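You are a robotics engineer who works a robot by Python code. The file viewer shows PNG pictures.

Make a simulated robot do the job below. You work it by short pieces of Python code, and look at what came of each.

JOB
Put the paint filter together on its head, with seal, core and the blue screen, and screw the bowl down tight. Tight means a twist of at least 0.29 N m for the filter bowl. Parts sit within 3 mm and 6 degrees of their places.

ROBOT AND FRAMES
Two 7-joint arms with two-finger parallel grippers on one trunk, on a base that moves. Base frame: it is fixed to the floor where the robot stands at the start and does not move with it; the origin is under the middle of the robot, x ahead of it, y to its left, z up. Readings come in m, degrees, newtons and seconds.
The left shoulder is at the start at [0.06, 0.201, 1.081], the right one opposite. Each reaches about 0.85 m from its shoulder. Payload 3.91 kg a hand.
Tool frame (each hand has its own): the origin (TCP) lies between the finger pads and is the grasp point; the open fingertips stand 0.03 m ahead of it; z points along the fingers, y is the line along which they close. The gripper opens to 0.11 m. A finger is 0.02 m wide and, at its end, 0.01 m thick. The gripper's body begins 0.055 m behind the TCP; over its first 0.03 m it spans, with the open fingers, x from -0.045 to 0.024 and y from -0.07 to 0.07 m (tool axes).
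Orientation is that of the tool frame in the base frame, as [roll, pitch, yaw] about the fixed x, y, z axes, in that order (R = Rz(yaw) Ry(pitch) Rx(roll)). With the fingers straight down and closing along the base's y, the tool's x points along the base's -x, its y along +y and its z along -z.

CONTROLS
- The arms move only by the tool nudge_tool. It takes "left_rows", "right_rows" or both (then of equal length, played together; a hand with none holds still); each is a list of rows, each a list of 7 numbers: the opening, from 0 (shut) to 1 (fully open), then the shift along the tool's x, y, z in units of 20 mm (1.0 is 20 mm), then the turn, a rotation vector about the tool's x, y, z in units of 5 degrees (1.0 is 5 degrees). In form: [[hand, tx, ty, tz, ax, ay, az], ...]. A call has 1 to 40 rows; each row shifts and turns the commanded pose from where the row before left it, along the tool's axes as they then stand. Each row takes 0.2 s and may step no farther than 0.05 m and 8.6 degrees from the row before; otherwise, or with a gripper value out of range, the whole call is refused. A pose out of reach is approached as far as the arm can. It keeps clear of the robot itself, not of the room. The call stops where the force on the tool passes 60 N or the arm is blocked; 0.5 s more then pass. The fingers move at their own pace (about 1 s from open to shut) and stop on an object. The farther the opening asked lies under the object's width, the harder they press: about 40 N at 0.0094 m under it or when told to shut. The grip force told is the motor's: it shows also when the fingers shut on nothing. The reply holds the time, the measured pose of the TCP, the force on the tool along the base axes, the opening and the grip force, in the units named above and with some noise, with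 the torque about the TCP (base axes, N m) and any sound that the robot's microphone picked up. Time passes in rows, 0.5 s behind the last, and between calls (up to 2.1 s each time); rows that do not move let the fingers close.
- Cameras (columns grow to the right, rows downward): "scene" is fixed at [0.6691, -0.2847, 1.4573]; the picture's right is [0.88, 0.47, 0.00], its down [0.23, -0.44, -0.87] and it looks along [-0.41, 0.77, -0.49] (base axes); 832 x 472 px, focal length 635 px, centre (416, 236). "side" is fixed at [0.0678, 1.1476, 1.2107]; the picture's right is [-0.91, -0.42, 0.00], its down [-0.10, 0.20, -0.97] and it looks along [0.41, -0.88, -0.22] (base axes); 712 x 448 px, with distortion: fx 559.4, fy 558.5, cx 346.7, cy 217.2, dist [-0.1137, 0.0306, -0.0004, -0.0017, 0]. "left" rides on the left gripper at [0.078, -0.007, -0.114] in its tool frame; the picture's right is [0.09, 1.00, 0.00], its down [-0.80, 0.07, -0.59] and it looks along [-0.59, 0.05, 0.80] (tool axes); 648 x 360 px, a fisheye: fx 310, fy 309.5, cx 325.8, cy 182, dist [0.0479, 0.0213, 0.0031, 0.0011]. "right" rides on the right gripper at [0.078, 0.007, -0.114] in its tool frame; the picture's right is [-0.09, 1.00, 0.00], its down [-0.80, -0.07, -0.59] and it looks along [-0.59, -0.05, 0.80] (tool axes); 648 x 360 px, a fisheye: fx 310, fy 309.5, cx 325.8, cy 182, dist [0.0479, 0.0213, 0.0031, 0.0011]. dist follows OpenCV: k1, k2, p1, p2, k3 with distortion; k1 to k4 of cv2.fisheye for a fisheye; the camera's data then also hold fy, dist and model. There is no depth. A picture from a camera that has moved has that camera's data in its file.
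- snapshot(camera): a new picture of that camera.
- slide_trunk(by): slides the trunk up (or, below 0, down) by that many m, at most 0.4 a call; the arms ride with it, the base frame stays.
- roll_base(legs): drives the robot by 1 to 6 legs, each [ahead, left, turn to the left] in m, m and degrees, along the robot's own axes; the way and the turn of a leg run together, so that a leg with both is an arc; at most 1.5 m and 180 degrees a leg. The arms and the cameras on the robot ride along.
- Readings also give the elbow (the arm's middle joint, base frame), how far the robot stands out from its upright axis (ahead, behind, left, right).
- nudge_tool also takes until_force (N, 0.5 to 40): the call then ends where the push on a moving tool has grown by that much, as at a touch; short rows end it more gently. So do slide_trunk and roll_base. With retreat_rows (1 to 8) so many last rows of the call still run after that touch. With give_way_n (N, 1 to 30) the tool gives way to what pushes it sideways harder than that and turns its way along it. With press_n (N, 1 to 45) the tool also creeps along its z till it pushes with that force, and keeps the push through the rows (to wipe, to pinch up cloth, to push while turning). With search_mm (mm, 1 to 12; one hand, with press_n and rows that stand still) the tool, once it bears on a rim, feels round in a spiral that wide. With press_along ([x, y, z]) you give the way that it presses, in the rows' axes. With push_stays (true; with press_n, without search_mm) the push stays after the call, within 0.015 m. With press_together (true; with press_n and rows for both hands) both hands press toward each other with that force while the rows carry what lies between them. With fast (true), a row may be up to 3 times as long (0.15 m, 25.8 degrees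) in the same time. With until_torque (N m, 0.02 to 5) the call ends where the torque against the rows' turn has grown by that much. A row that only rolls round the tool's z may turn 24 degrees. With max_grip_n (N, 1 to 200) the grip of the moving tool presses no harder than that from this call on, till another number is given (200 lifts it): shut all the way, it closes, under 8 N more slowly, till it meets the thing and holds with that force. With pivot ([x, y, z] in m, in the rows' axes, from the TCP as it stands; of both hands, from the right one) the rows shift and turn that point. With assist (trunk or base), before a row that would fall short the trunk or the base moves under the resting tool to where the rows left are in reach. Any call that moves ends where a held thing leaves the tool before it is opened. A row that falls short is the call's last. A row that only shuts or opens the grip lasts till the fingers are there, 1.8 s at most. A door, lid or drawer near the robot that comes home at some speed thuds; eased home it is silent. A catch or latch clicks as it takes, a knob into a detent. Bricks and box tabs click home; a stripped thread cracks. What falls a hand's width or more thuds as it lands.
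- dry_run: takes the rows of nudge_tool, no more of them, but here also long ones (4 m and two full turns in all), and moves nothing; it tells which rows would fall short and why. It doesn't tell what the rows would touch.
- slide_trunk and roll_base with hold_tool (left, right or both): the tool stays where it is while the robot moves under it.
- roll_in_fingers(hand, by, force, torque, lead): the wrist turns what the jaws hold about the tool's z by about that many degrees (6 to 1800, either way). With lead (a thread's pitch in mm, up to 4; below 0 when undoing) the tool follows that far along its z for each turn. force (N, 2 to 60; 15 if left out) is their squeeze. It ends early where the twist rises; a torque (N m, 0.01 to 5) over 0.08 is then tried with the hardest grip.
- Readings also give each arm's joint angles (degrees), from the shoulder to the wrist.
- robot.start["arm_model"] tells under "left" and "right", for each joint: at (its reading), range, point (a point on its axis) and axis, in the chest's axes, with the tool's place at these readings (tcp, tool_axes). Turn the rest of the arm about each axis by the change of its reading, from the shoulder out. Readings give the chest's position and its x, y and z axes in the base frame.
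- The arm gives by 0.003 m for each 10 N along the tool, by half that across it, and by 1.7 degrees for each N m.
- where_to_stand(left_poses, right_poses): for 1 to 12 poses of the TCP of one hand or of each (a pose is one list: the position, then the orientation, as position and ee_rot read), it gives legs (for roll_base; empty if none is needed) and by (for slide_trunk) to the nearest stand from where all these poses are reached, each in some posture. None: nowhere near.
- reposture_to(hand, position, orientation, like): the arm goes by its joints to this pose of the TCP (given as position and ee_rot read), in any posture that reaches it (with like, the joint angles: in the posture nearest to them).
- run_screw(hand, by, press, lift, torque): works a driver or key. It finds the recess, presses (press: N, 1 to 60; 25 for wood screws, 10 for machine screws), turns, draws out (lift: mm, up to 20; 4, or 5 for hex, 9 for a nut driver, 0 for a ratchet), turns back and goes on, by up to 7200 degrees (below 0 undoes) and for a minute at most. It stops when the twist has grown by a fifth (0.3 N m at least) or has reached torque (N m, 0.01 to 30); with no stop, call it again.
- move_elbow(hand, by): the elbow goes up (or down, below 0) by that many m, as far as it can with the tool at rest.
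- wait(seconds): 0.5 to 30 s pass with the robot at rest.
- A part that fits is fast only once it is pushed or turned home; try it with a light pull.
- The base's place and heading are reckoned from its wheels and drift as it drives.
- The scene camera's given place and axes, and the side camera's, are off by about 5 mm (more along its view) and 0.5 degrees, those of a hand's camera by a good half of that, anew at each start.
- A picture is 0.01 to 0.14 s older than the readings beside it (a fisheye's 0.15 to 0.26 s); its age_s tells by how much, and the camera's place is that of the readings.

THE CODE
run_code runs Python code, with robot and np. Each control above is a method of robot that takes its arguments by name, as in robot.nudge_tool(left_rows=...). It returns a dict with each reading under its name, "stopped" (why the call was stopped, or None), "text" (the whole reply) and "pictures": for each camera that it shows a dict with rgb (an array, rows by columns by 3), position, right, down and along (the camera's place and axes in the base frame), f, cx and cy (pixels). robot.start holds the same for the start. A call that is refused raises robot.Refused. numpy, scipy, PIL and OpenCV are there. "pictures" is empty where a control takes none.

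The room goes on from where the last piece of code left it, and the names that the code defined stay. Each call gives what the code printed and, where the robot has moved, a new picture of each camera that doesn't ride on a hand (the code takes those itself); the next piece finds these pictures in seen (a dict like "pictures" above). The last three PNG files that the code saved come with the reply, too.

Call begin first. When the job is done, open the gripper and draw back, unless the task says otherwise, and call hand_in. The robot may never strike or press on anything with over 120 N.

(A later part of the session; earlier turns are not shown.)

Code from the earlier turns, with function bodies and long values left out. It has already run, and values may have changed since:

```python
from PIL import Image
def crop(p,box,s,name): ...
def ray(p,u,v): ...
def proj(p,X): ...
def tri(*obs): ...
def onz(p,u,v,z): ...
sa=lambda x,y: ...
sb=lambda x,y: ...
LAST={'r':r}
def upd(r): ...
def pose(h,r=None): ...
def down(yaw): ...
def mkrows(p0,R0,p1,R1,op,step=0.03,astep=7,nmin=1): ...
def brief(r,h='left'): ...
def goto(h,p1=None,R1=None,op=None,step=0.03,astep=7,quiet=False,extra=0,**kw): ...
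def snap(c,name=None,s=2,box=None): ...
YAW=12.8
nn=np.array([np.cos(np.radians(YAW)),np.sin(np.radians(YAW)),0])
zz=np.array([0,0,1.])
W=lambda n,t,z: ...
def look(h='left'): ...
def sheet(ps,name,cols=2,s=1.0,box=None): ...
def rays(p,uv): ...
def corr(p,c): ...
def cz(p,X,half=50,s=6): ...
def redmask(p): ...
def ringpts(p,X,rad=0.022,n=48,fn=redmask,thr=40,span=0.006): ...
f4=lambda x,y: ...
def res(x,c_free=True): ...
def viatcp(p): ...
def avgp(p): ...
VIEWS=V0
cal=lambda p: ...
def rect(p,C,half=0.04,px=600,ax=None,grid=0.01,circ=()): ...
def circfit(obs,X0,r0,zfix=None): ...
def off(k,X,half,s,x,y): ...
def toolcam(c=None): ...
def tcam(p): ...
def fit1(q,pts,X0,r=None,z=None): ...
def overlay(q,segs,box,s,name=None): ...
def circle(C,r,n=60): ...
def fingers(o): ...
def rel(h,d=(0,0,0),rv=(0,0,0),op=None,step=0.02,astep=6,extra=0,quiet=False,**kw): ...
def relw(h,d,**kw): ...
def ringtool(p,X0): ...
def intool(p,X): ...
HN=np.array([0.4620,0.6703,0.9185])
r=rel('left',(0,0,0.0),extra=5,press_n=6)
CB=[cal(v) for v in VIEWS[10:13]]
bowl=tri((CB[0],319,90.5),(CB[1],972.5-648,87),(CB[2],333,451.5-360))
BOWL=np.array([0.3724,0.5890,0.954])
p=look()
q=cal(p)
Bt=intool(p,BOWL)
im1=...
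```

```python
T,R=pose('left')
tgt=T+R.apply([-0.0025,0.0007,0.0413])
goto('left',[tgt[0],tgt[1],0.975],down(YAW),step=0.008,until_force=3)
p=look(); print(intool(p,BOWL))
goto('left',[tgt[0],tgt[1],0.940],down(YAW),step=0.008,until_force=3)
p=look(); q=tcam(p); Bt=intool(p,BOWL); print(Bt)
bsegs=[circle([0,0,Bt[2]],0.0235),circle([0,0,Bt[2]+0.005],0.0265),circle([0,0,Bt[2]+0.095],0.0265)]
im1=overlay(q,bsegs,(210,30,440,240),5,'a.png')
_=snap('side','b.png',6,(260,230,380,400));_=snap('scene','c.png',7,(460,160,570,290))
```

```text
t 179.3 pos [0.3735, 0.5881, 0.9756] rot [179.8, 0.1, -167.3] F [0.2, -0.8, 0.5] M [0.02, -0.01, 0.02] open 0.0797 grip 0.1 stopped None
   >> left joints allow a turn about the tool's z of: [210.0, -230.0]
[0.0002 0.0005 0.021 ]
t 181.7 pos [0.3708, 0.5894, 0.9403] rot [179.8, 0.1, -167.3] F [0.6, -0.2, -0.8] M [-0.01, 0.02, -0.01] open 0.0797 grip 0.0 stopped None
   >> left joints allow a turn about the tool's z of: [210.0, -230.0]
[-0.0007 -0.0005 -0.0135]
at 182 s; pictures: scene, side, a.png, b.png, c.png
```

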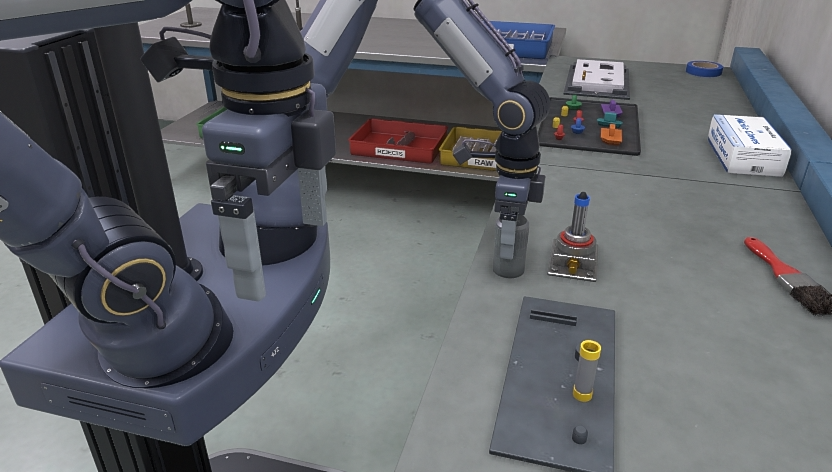

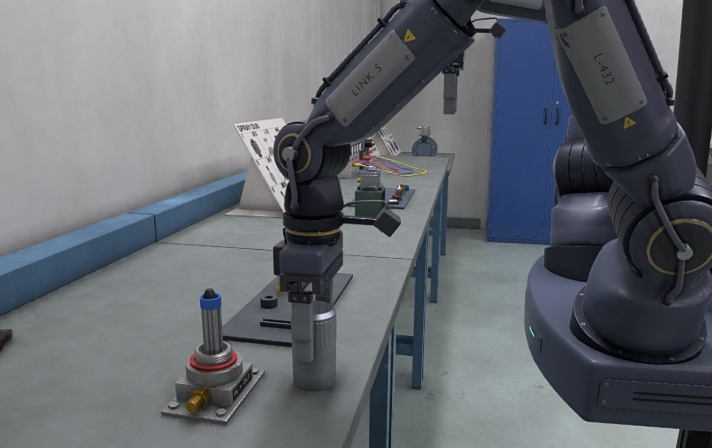

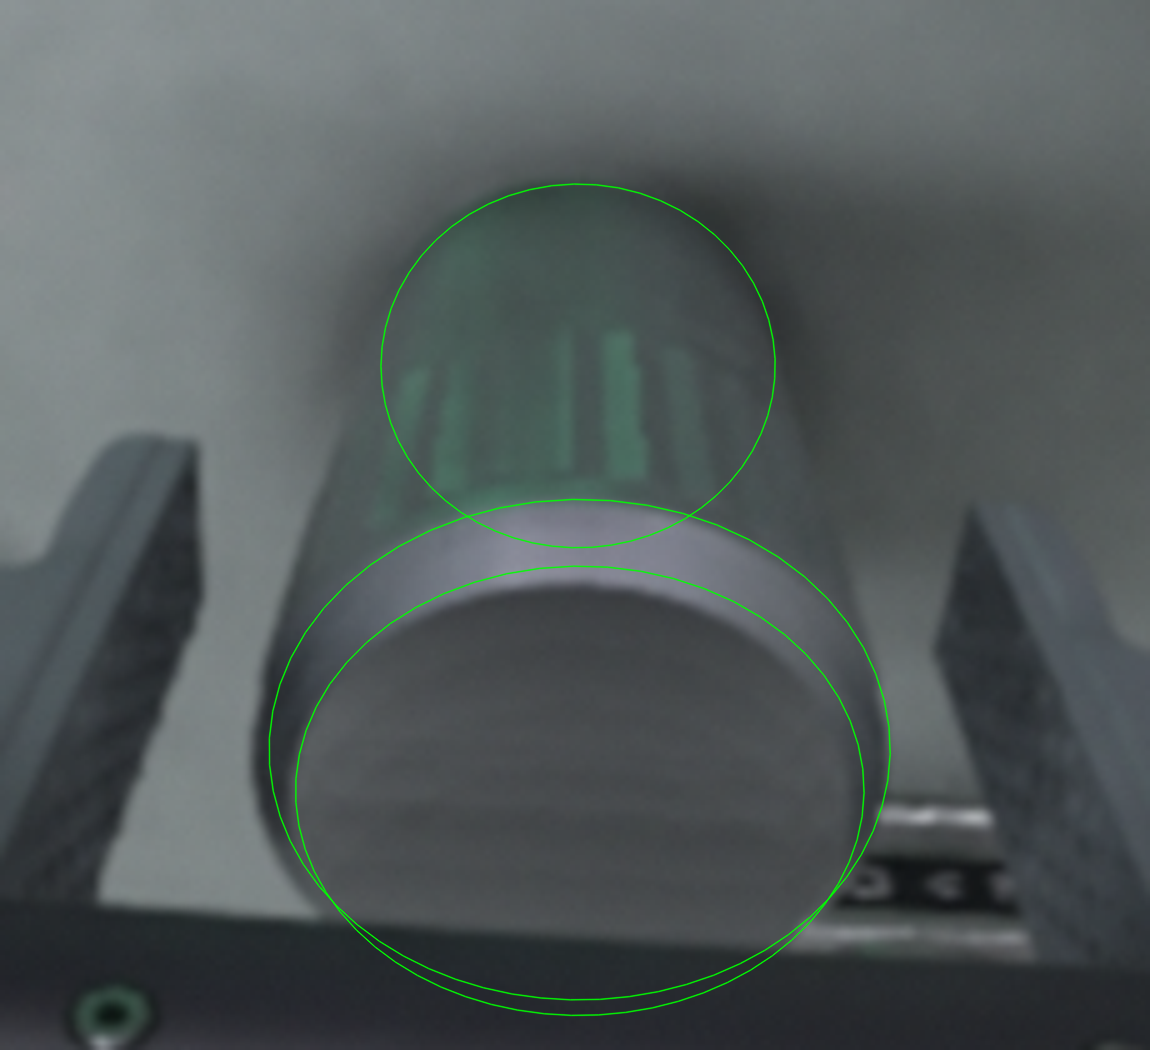

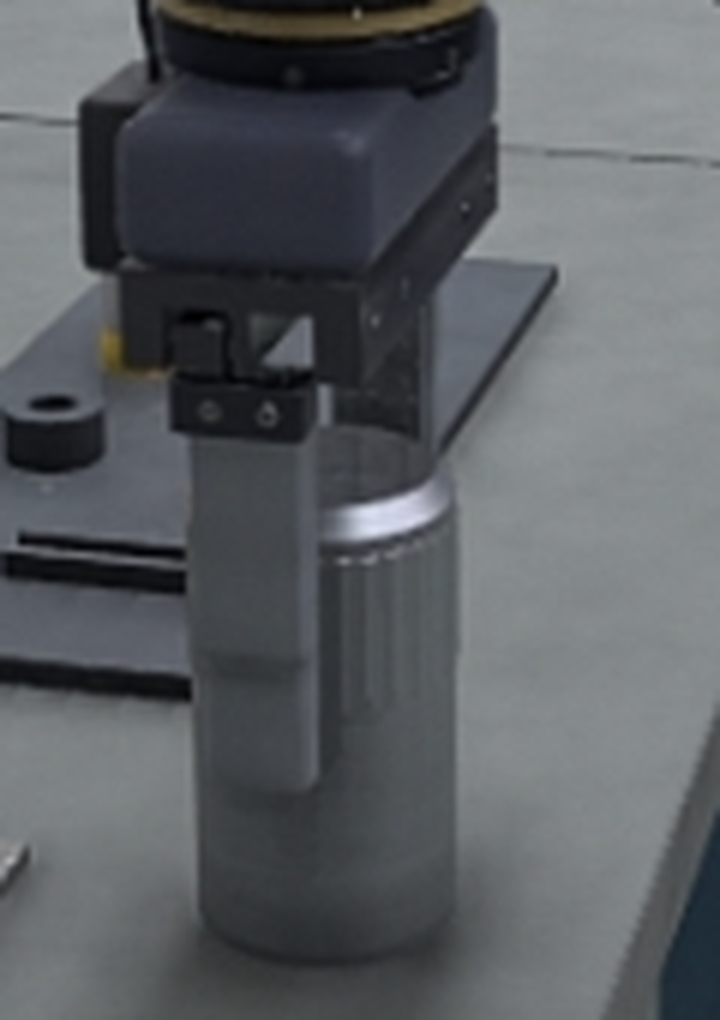

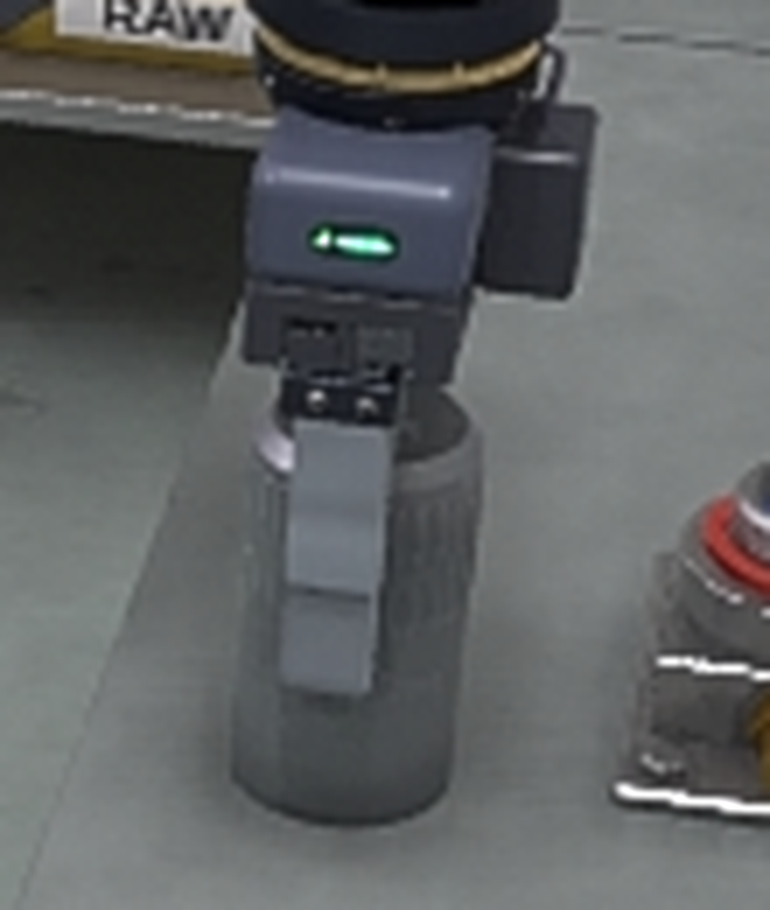

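```python
rel('left',(-0.0007,-0.0007,0),op=0.58,extra=2,max_grip_n=7,quiet=True)
rel('left',op=0.0,extra=3,max_grip_n=7)
rel('left',op=0.0,extra=1,max_grip_n=40)
r=upd(robot.wait(seconds=1)); brief(r); ZB0=r['left_position'][2]
rel('left',(0,0,-0.03),step=0.005)
r=upd(robot.wait(seconds=1.5)); brief(r)
p=look(); q=tcam(p)
im1=overlay(q,bsegs,(210,30,440,240),5,'a.png')
_=snap('side','b.png',6,(260,230,380,400));_=snap('scene','c.png',7,(460,160,570,290))
```

```text
t 186.2 pos [0.373, 0.5894, 0.9391] rot [179.9, -0.2, -167.2] F [0.5, 0.3, 0.3] M [-0.04, -0.01, 0.02] open 0.0529 grip 7.4 stopped None
   >> left joints allow a turn about the tool's z of: [210.0, -230.0]
t 186.9 pos [0.373, 0.5891, 0.9391] rot [179.8, -0.2, -167.2] F [0.1, 0.9, -0.1] M [0.01, 0.01, -0.02] open 0.0532 grip 38.8 stopped None
   >> left joints allow a turn about the tool's z of: [210.0, -230.0]
t 187.9 pos [0.3731, 0.5891, 0.9391] rot [179.8, -0.2, -167.2] F [0.4, 1.0, -0.5] M [0.02, 0.01, 0.01] open 0.0532 grip 38.8 stopped None
t 189.5 pos [0.3734, 0.5878, 0.9681] rot [179.8, -0.3, -167.2] F [0.2, 0.3, -2.5] M [0.0, 0.01, -0.02] open 0.0532 grip 38.8 stopped None
   >> left joints allow a turn about the tool's z of: [210.0, -230.0]
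t 191.0 pos [0.3735, 0.5879, 0.9681] rot [179.8, -0.3, -167.2] F [-0.5, 0.6, -1.3] M [0.03, -0.01, -0.01] open 0.0532 grip 38.8 stopped None
at 191 s; pictures: scene, side, a.png, b.png, c.png
```

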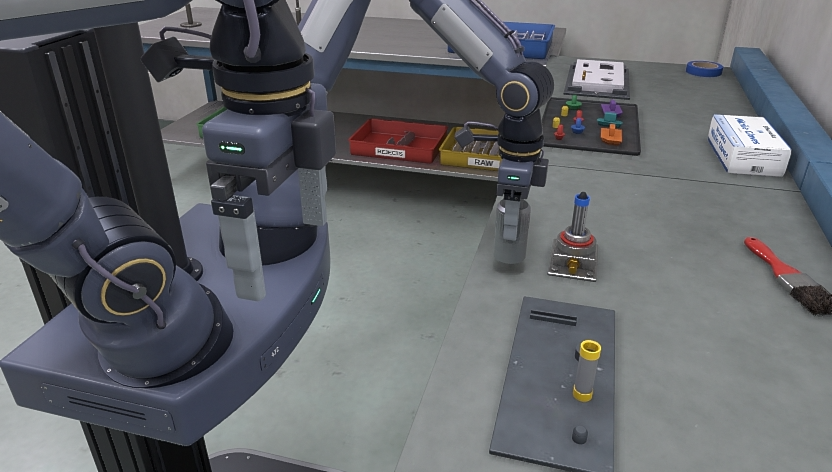

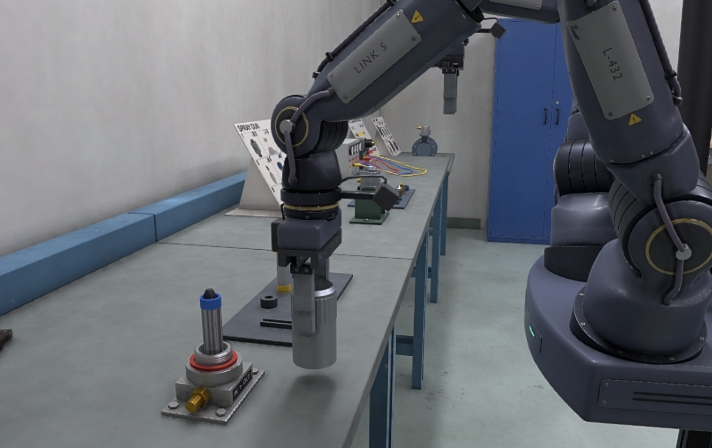

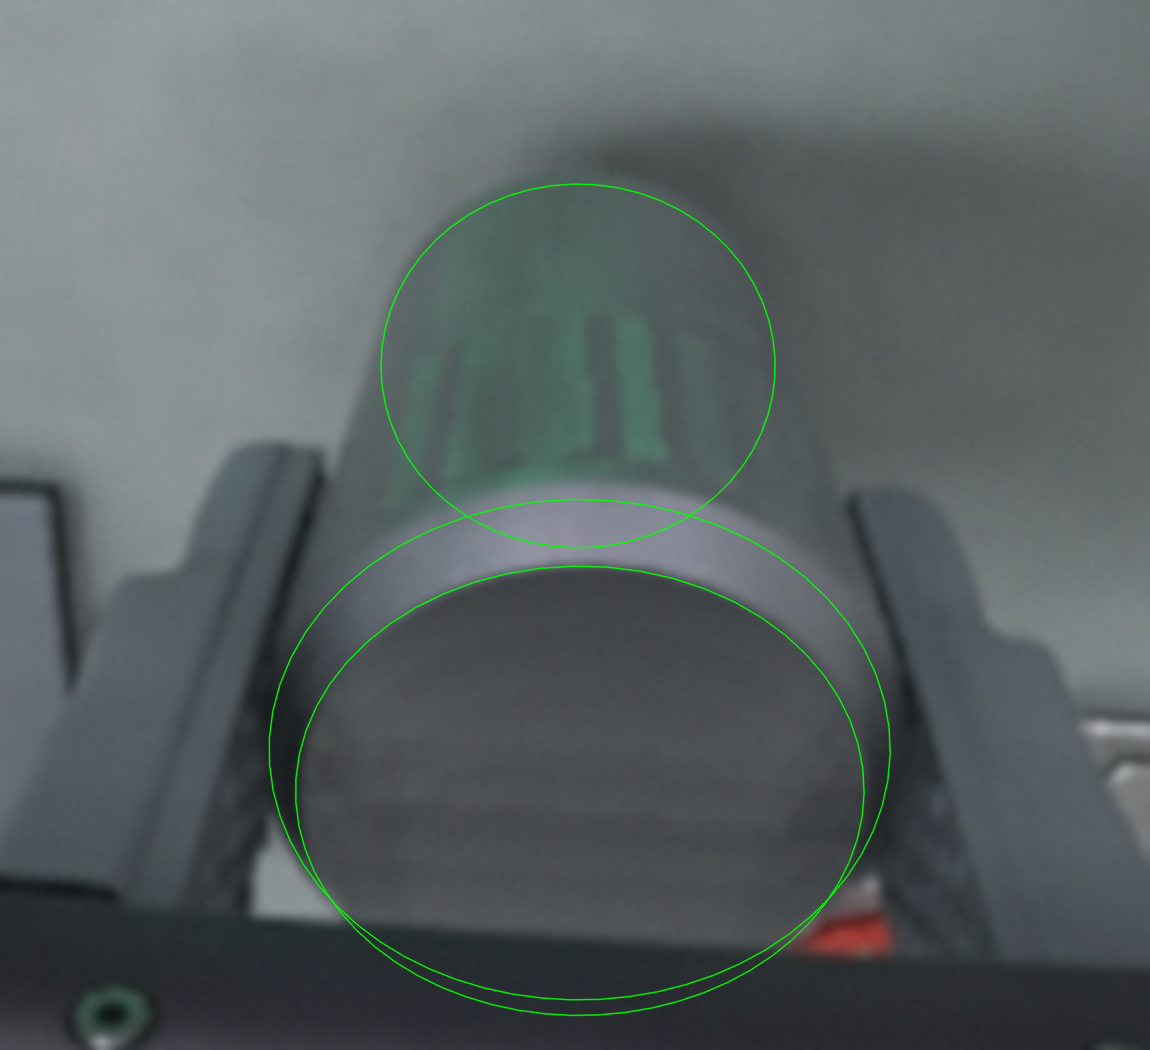

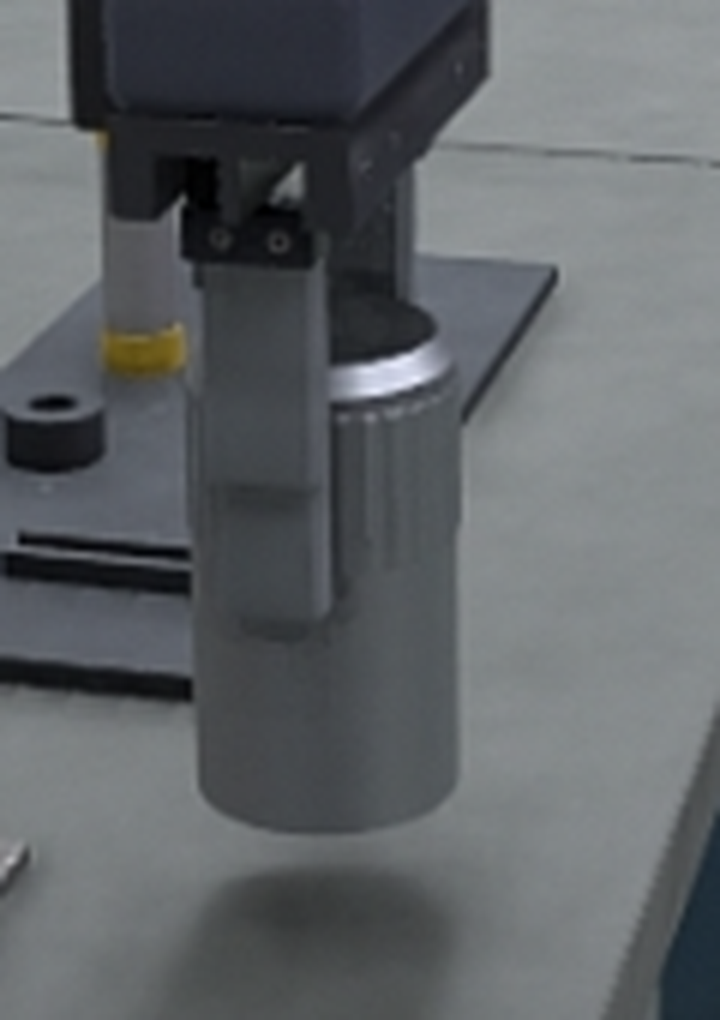

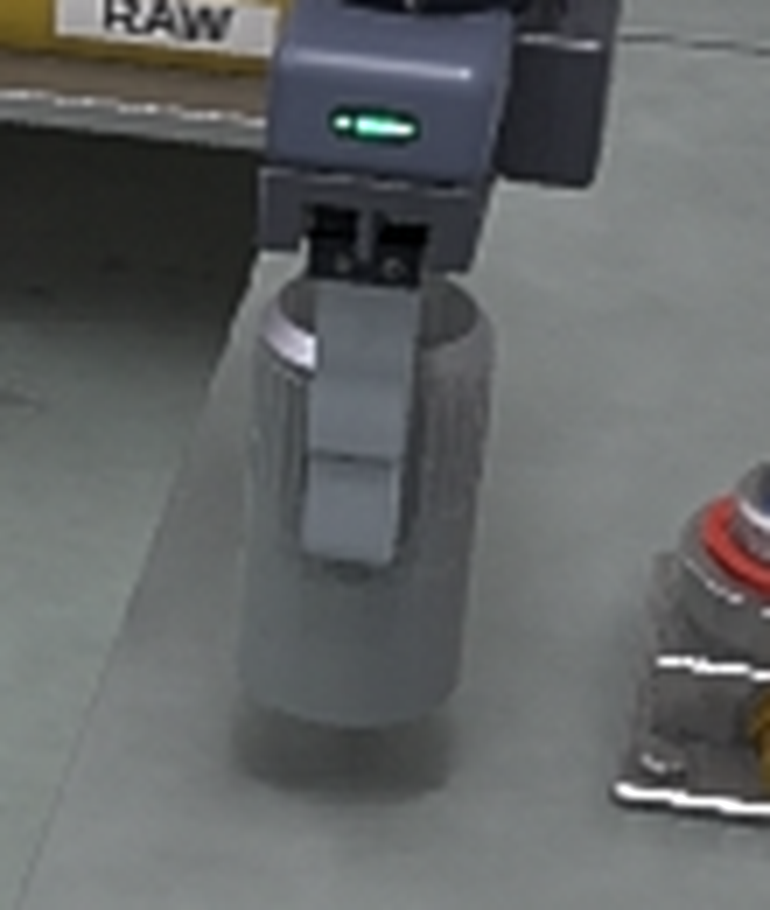

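```python
T,R=pose('left')
goto('left',[T[0],T[1],1.095],down(YAW),step=0.015,quiet=True)
goto('left',[*HN[:2],1.095],down(YAW),step=0.015)
goto('left',[*HN[:2],1.08],down(YAW),step=0.008)
p0=look(); s0=snap('side'); c0_=snap('scene'); print(intool(p0,HN))
rel('left',rv=(0,0,-180),astep=8)
p1=look(); s1=snap('side'); c1_=snap('scene'); print(intool(p1,HN))
sheet([s0,s1],'a.png',s=6,box=(160,190,270,390))
sheet([c0_,c1_],'b.png',s=6,box=(530,110,640,270))
sheet([p0,p1],'c.png',s=3,box=(210,0,440,200))
```

```text
t 196.1 pos [0.4608, 0.672, 1.0958] rot [-179.7, 0.4, -167.1] F [0.2, -0.3, -1.9] M [0.0, -0.05, -0.03] open 0.0532 grip 38.9 stopped None
   >> left joints allow a turn about the tool's z of: [190.0, -210.0]
t 196.8 pos [0.463, 0.6706, 1.0802] rot [179.8, 0.0, -167.2] F [-0.2, -0.9, -1.5] M [0.0, 0.01, -0.01] open 0.0532 grip 38.9 stopped None
   >> left joints allow a turn about the tool's z of: [190.0, -210.0]
[0.0019 0.0001 0.1612]
t 202.4 pos [0.4627, 0.6703, 1.0789] rot [-179.8, -0.2, 13.1] F [-1.3, 0.3, -1.0] M [0.01, 0.01, -0.01] open 0.0532 grip 38.9 stopped None
   >> left joints allow a turn about the tool's z of: [360.0, -30.0]
[-0.0008 -0.0003  0.1607]
at 203 s; pictures: scene, side, a.png, b.png, c.png
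```

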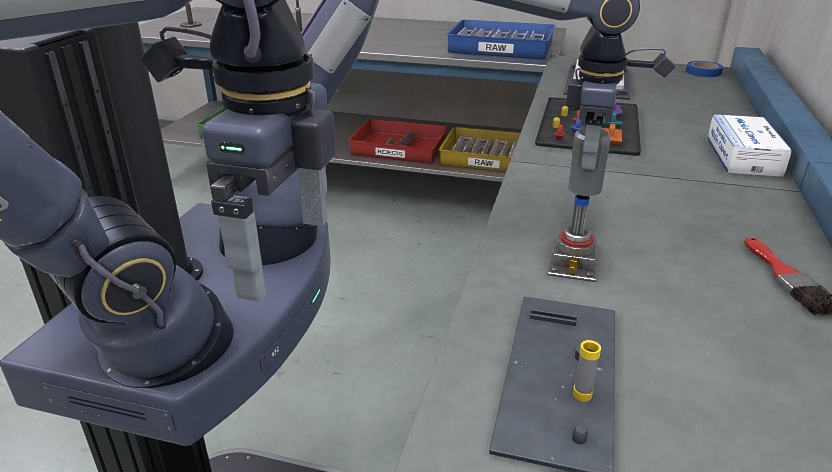

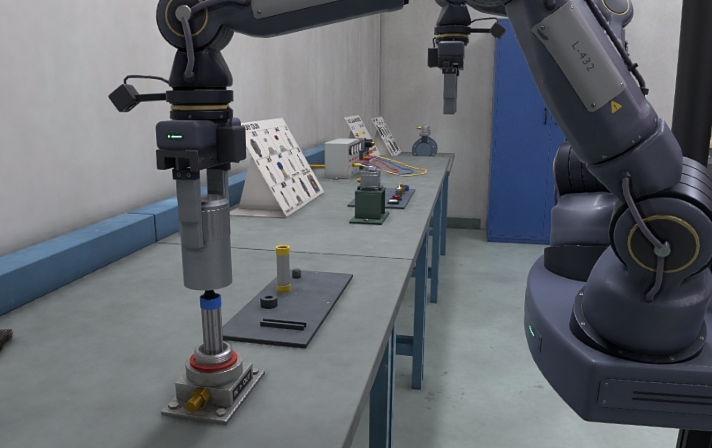

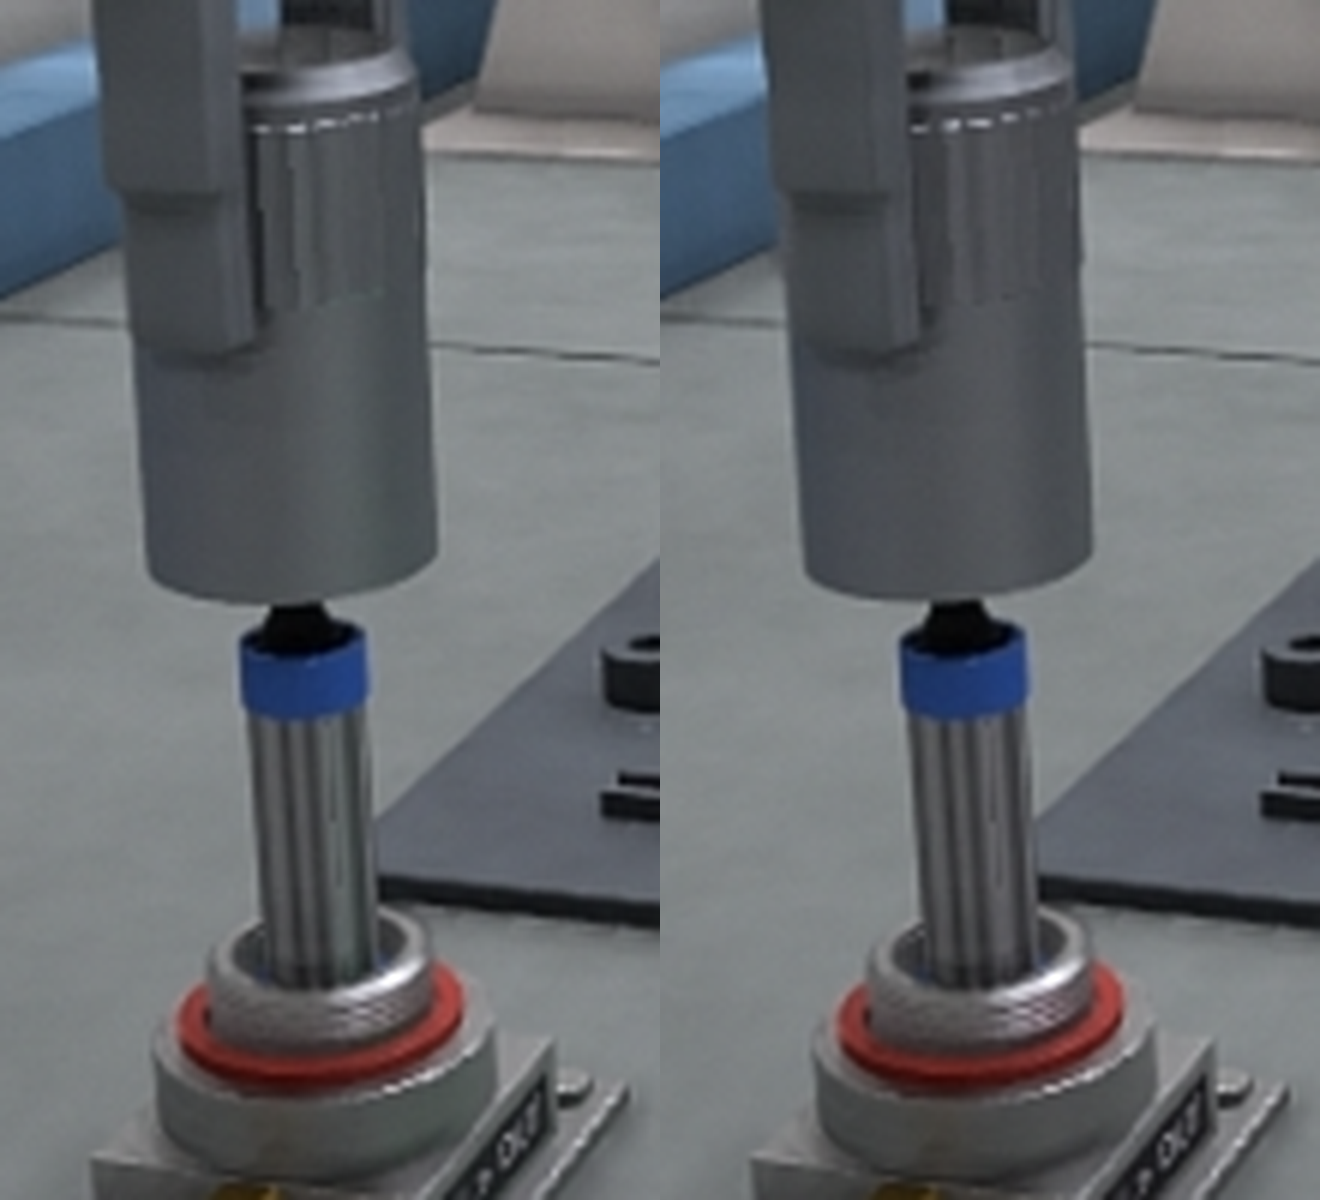

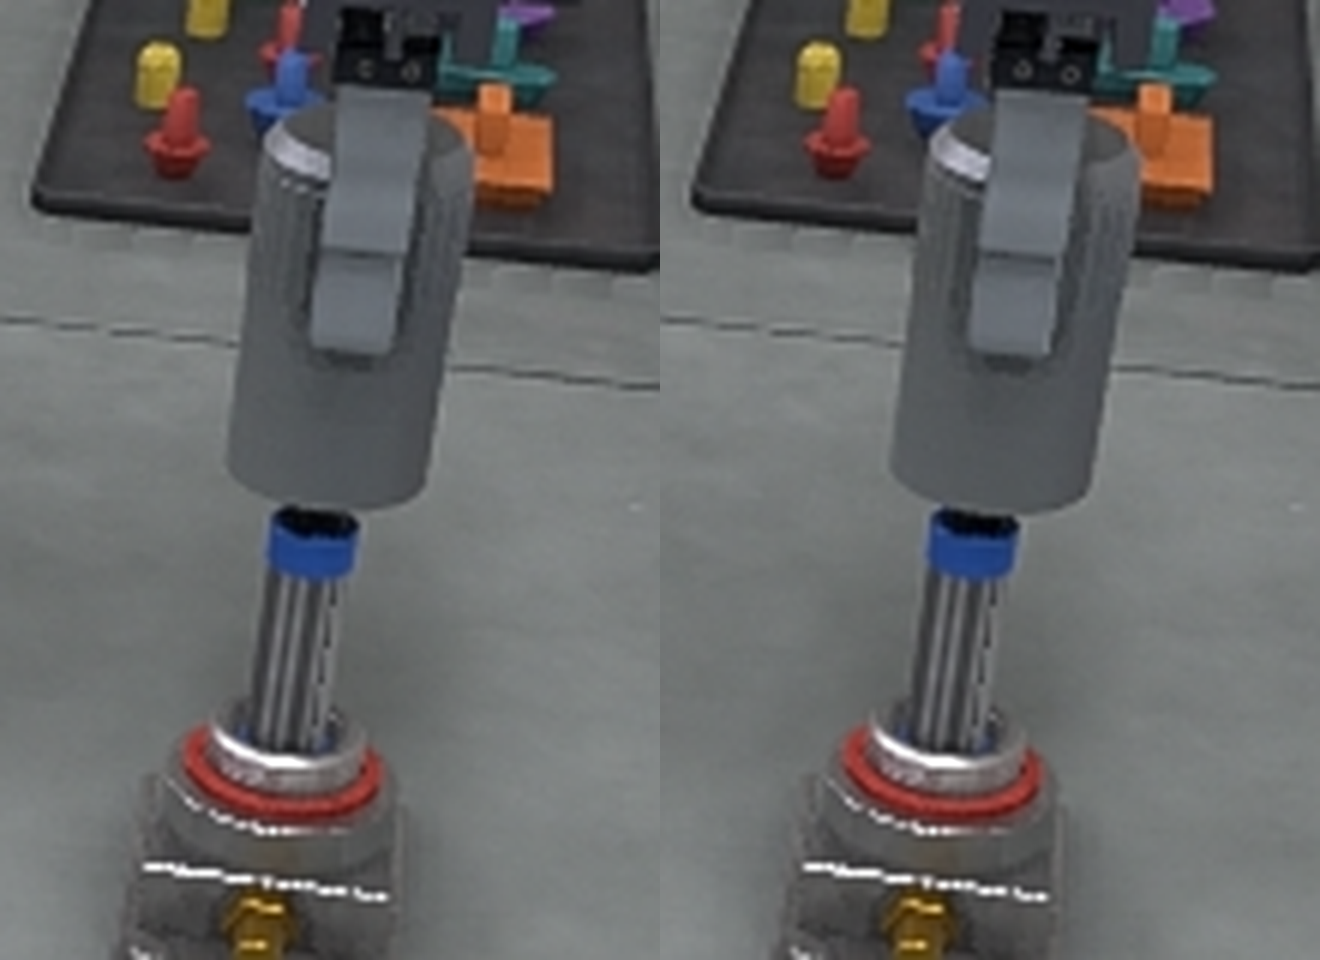

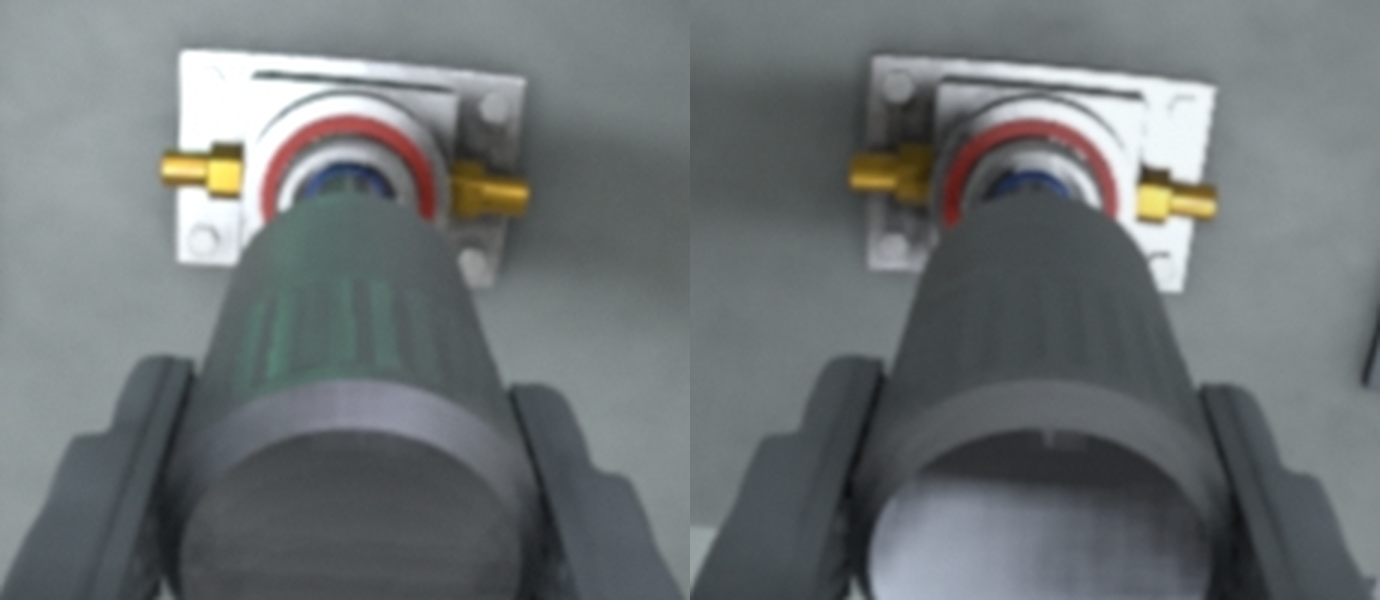

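```python
T,R=pose('left')
d=-0.0015*nn+R.apply([0,-0.0003,0])
goto('left',T+d-0.005*zz,down(YAW+179.99) ,quiet=True)
T,R=pose('left')
relw('left',(0,0,1.005-T[2]),step=0.005,until_force=3)
p1=look(); s1=snap('side'); c1_=snap('scene'); Nt=intool(p1,HN); print(Nt)
sheet([s1],'a.png',s=9,box=(160,280,270,390))
sheet([c1_],'b.png',s=9,box=(535,180,620,270))
_=overlay(tcam(p1),[circle([0,0,Nt[2]+0.012],0.0275),circle([0,0,0.080],0.0265)],(240,20,420,160),6,'c.png')
```

```text
t 206.8 pos [0.4622, 0.6683, 1.0058] rot [-180.0, 0.3, 12.9] F [0.0, -0.2, -1.4] M [-0.03, 0.0, 0.02] open 0.0532 grip 38.8 stopped None
   >> left joints allow a turn about the tool's z of: [360.0, -30.0]
[ 0.0019 -0.0022  0.0872]
at 207 s; pictures: scene, side, a.png, b.png, c.png
```

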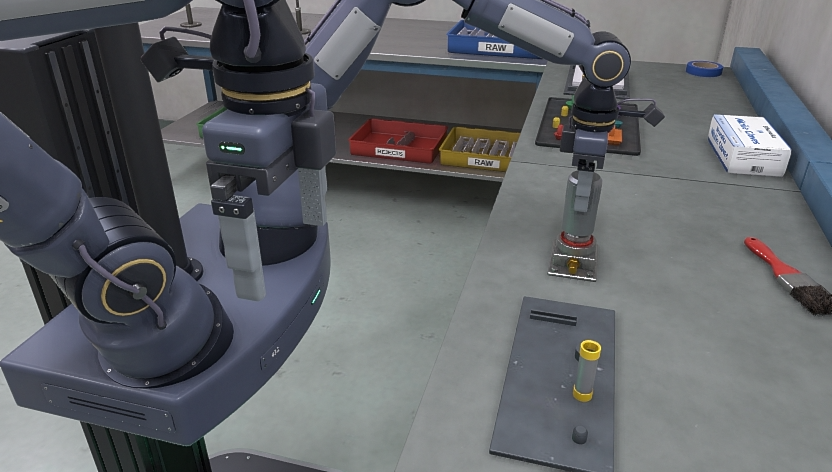

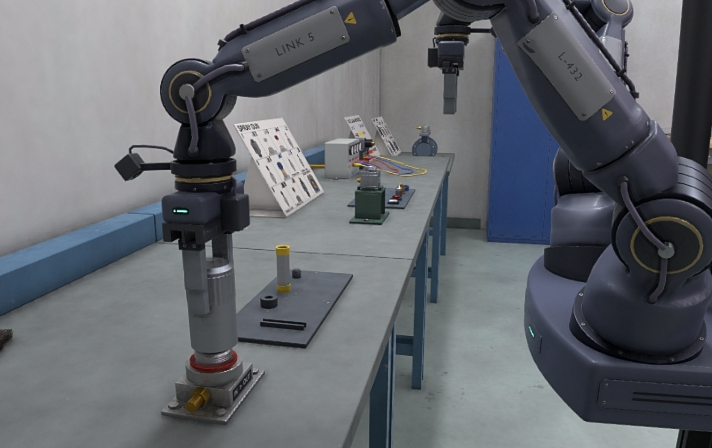

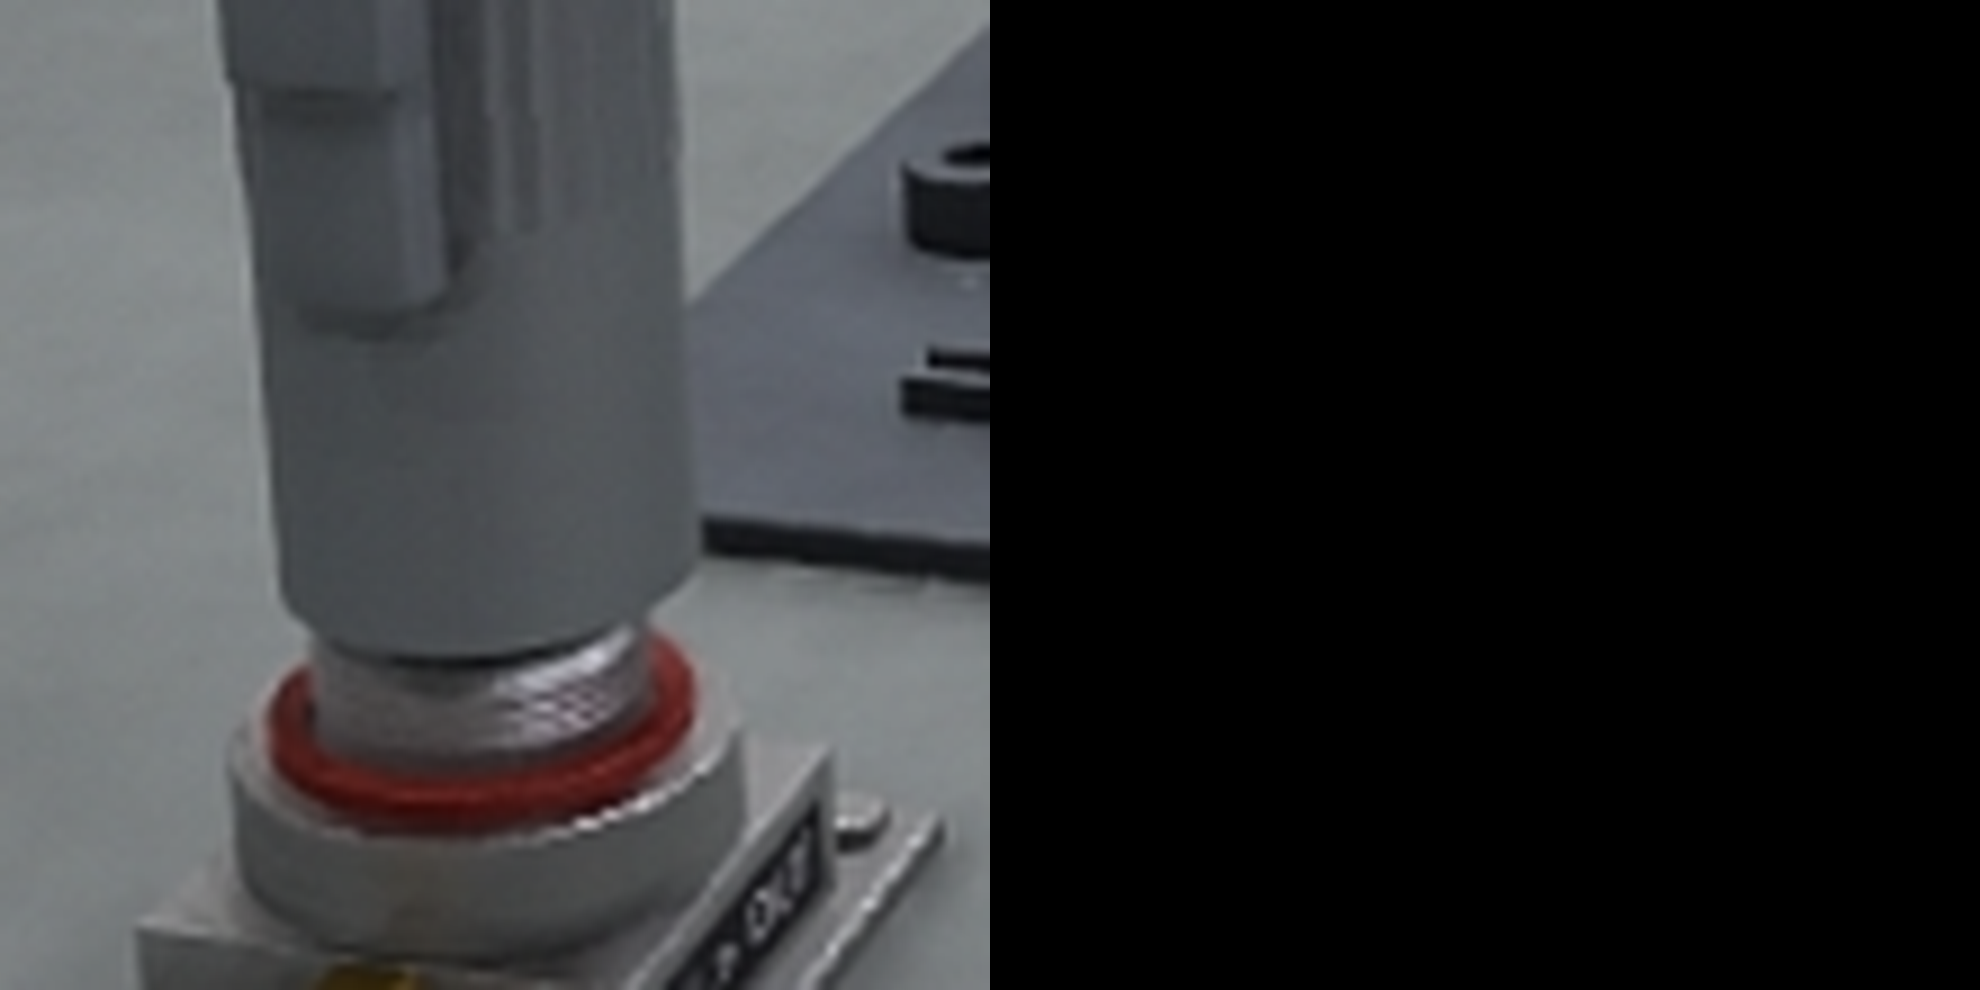

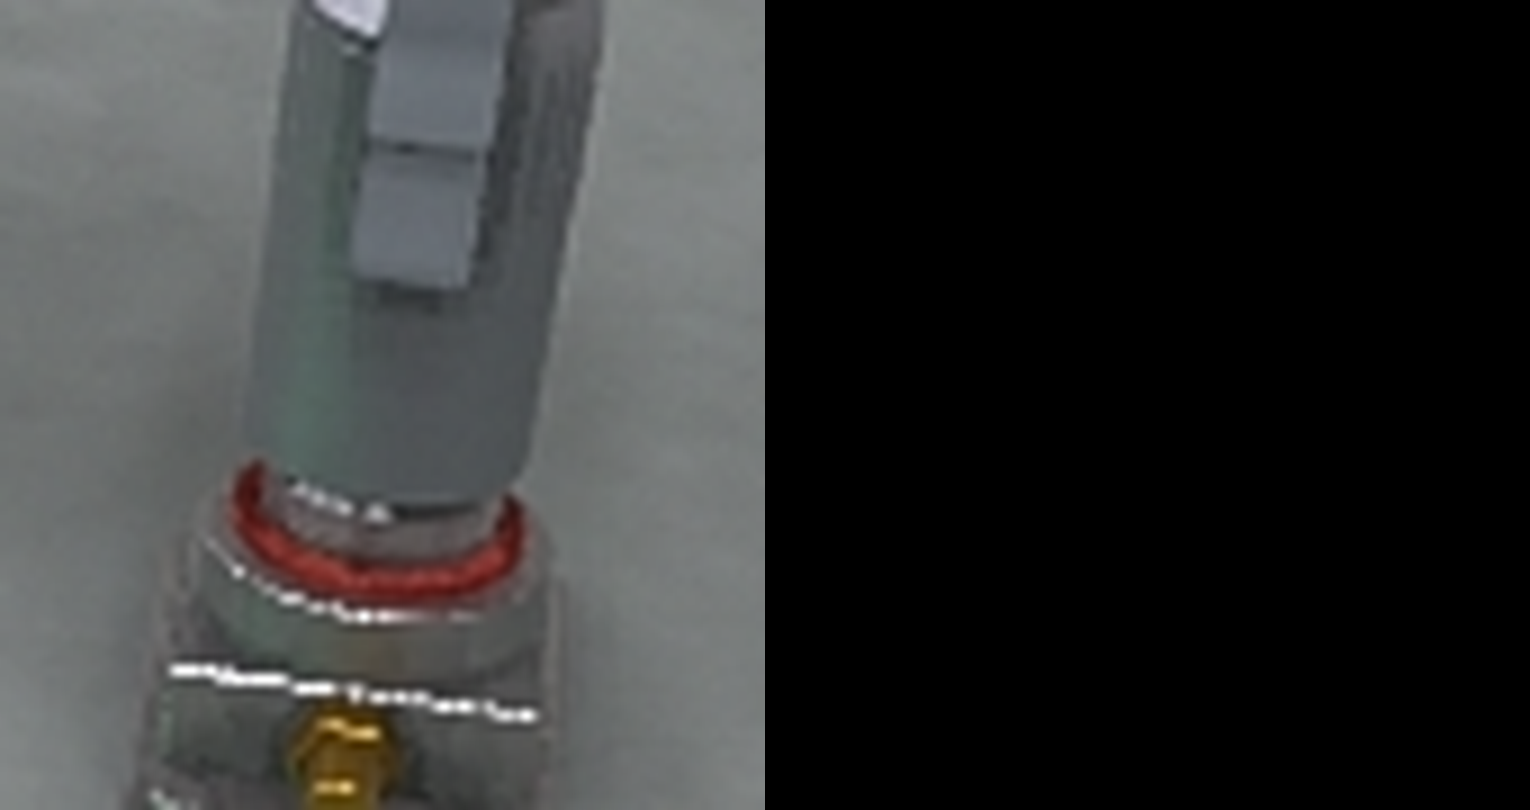

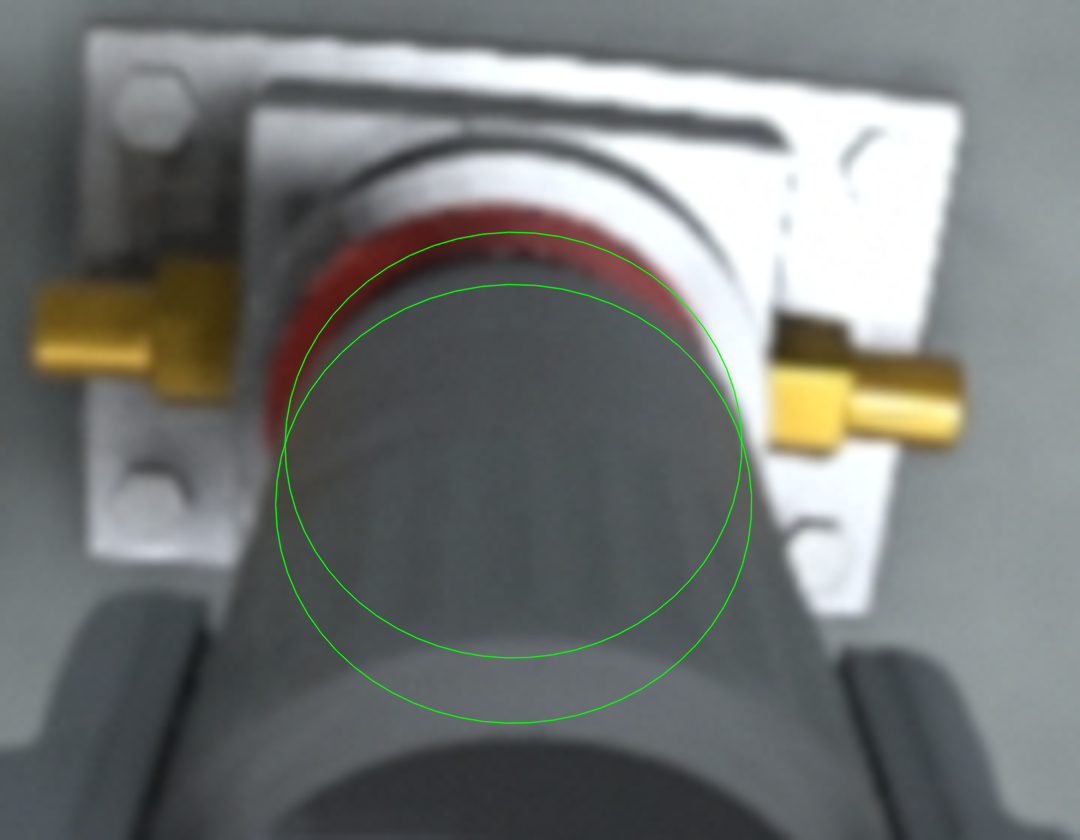

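```python
rel('left',(0.0007,-0.002,0.002),extra=1,until_force=3)
p1=look(); s1=snap('side'); c1_=snap('scene'); Nt=intool(p1,HN); print(Nt)
sheet([s1],'a.png',cols=1,s=10,box=(170,310,260,390))
sheet([c1_],'b.png',cols=1,s=12,box=(545,200,610,265))
_=overlay(tcam(p1),[circle([0,0,Nt[2]+0.012],0.0275),circle([0,0,0.080],0.0265)],(240,20,420,160),6,'c.png')
```

```text
t 207.9 pos [0.4604, 0.6709, 1.0035] rot [-180.0, 0.3, 13.0] F [-0.1, 0.4, -1.3] M [-0.01, 0.01, 0.02] open 0.0532 grip 38.6 stopped None
   >> left joints allow a turn about the tool's z of: [360.0, -30.0]
[0.0021 0.001  0.0846]
at 208 s; pictures: scene, side, a.png, b.png, c.png
```

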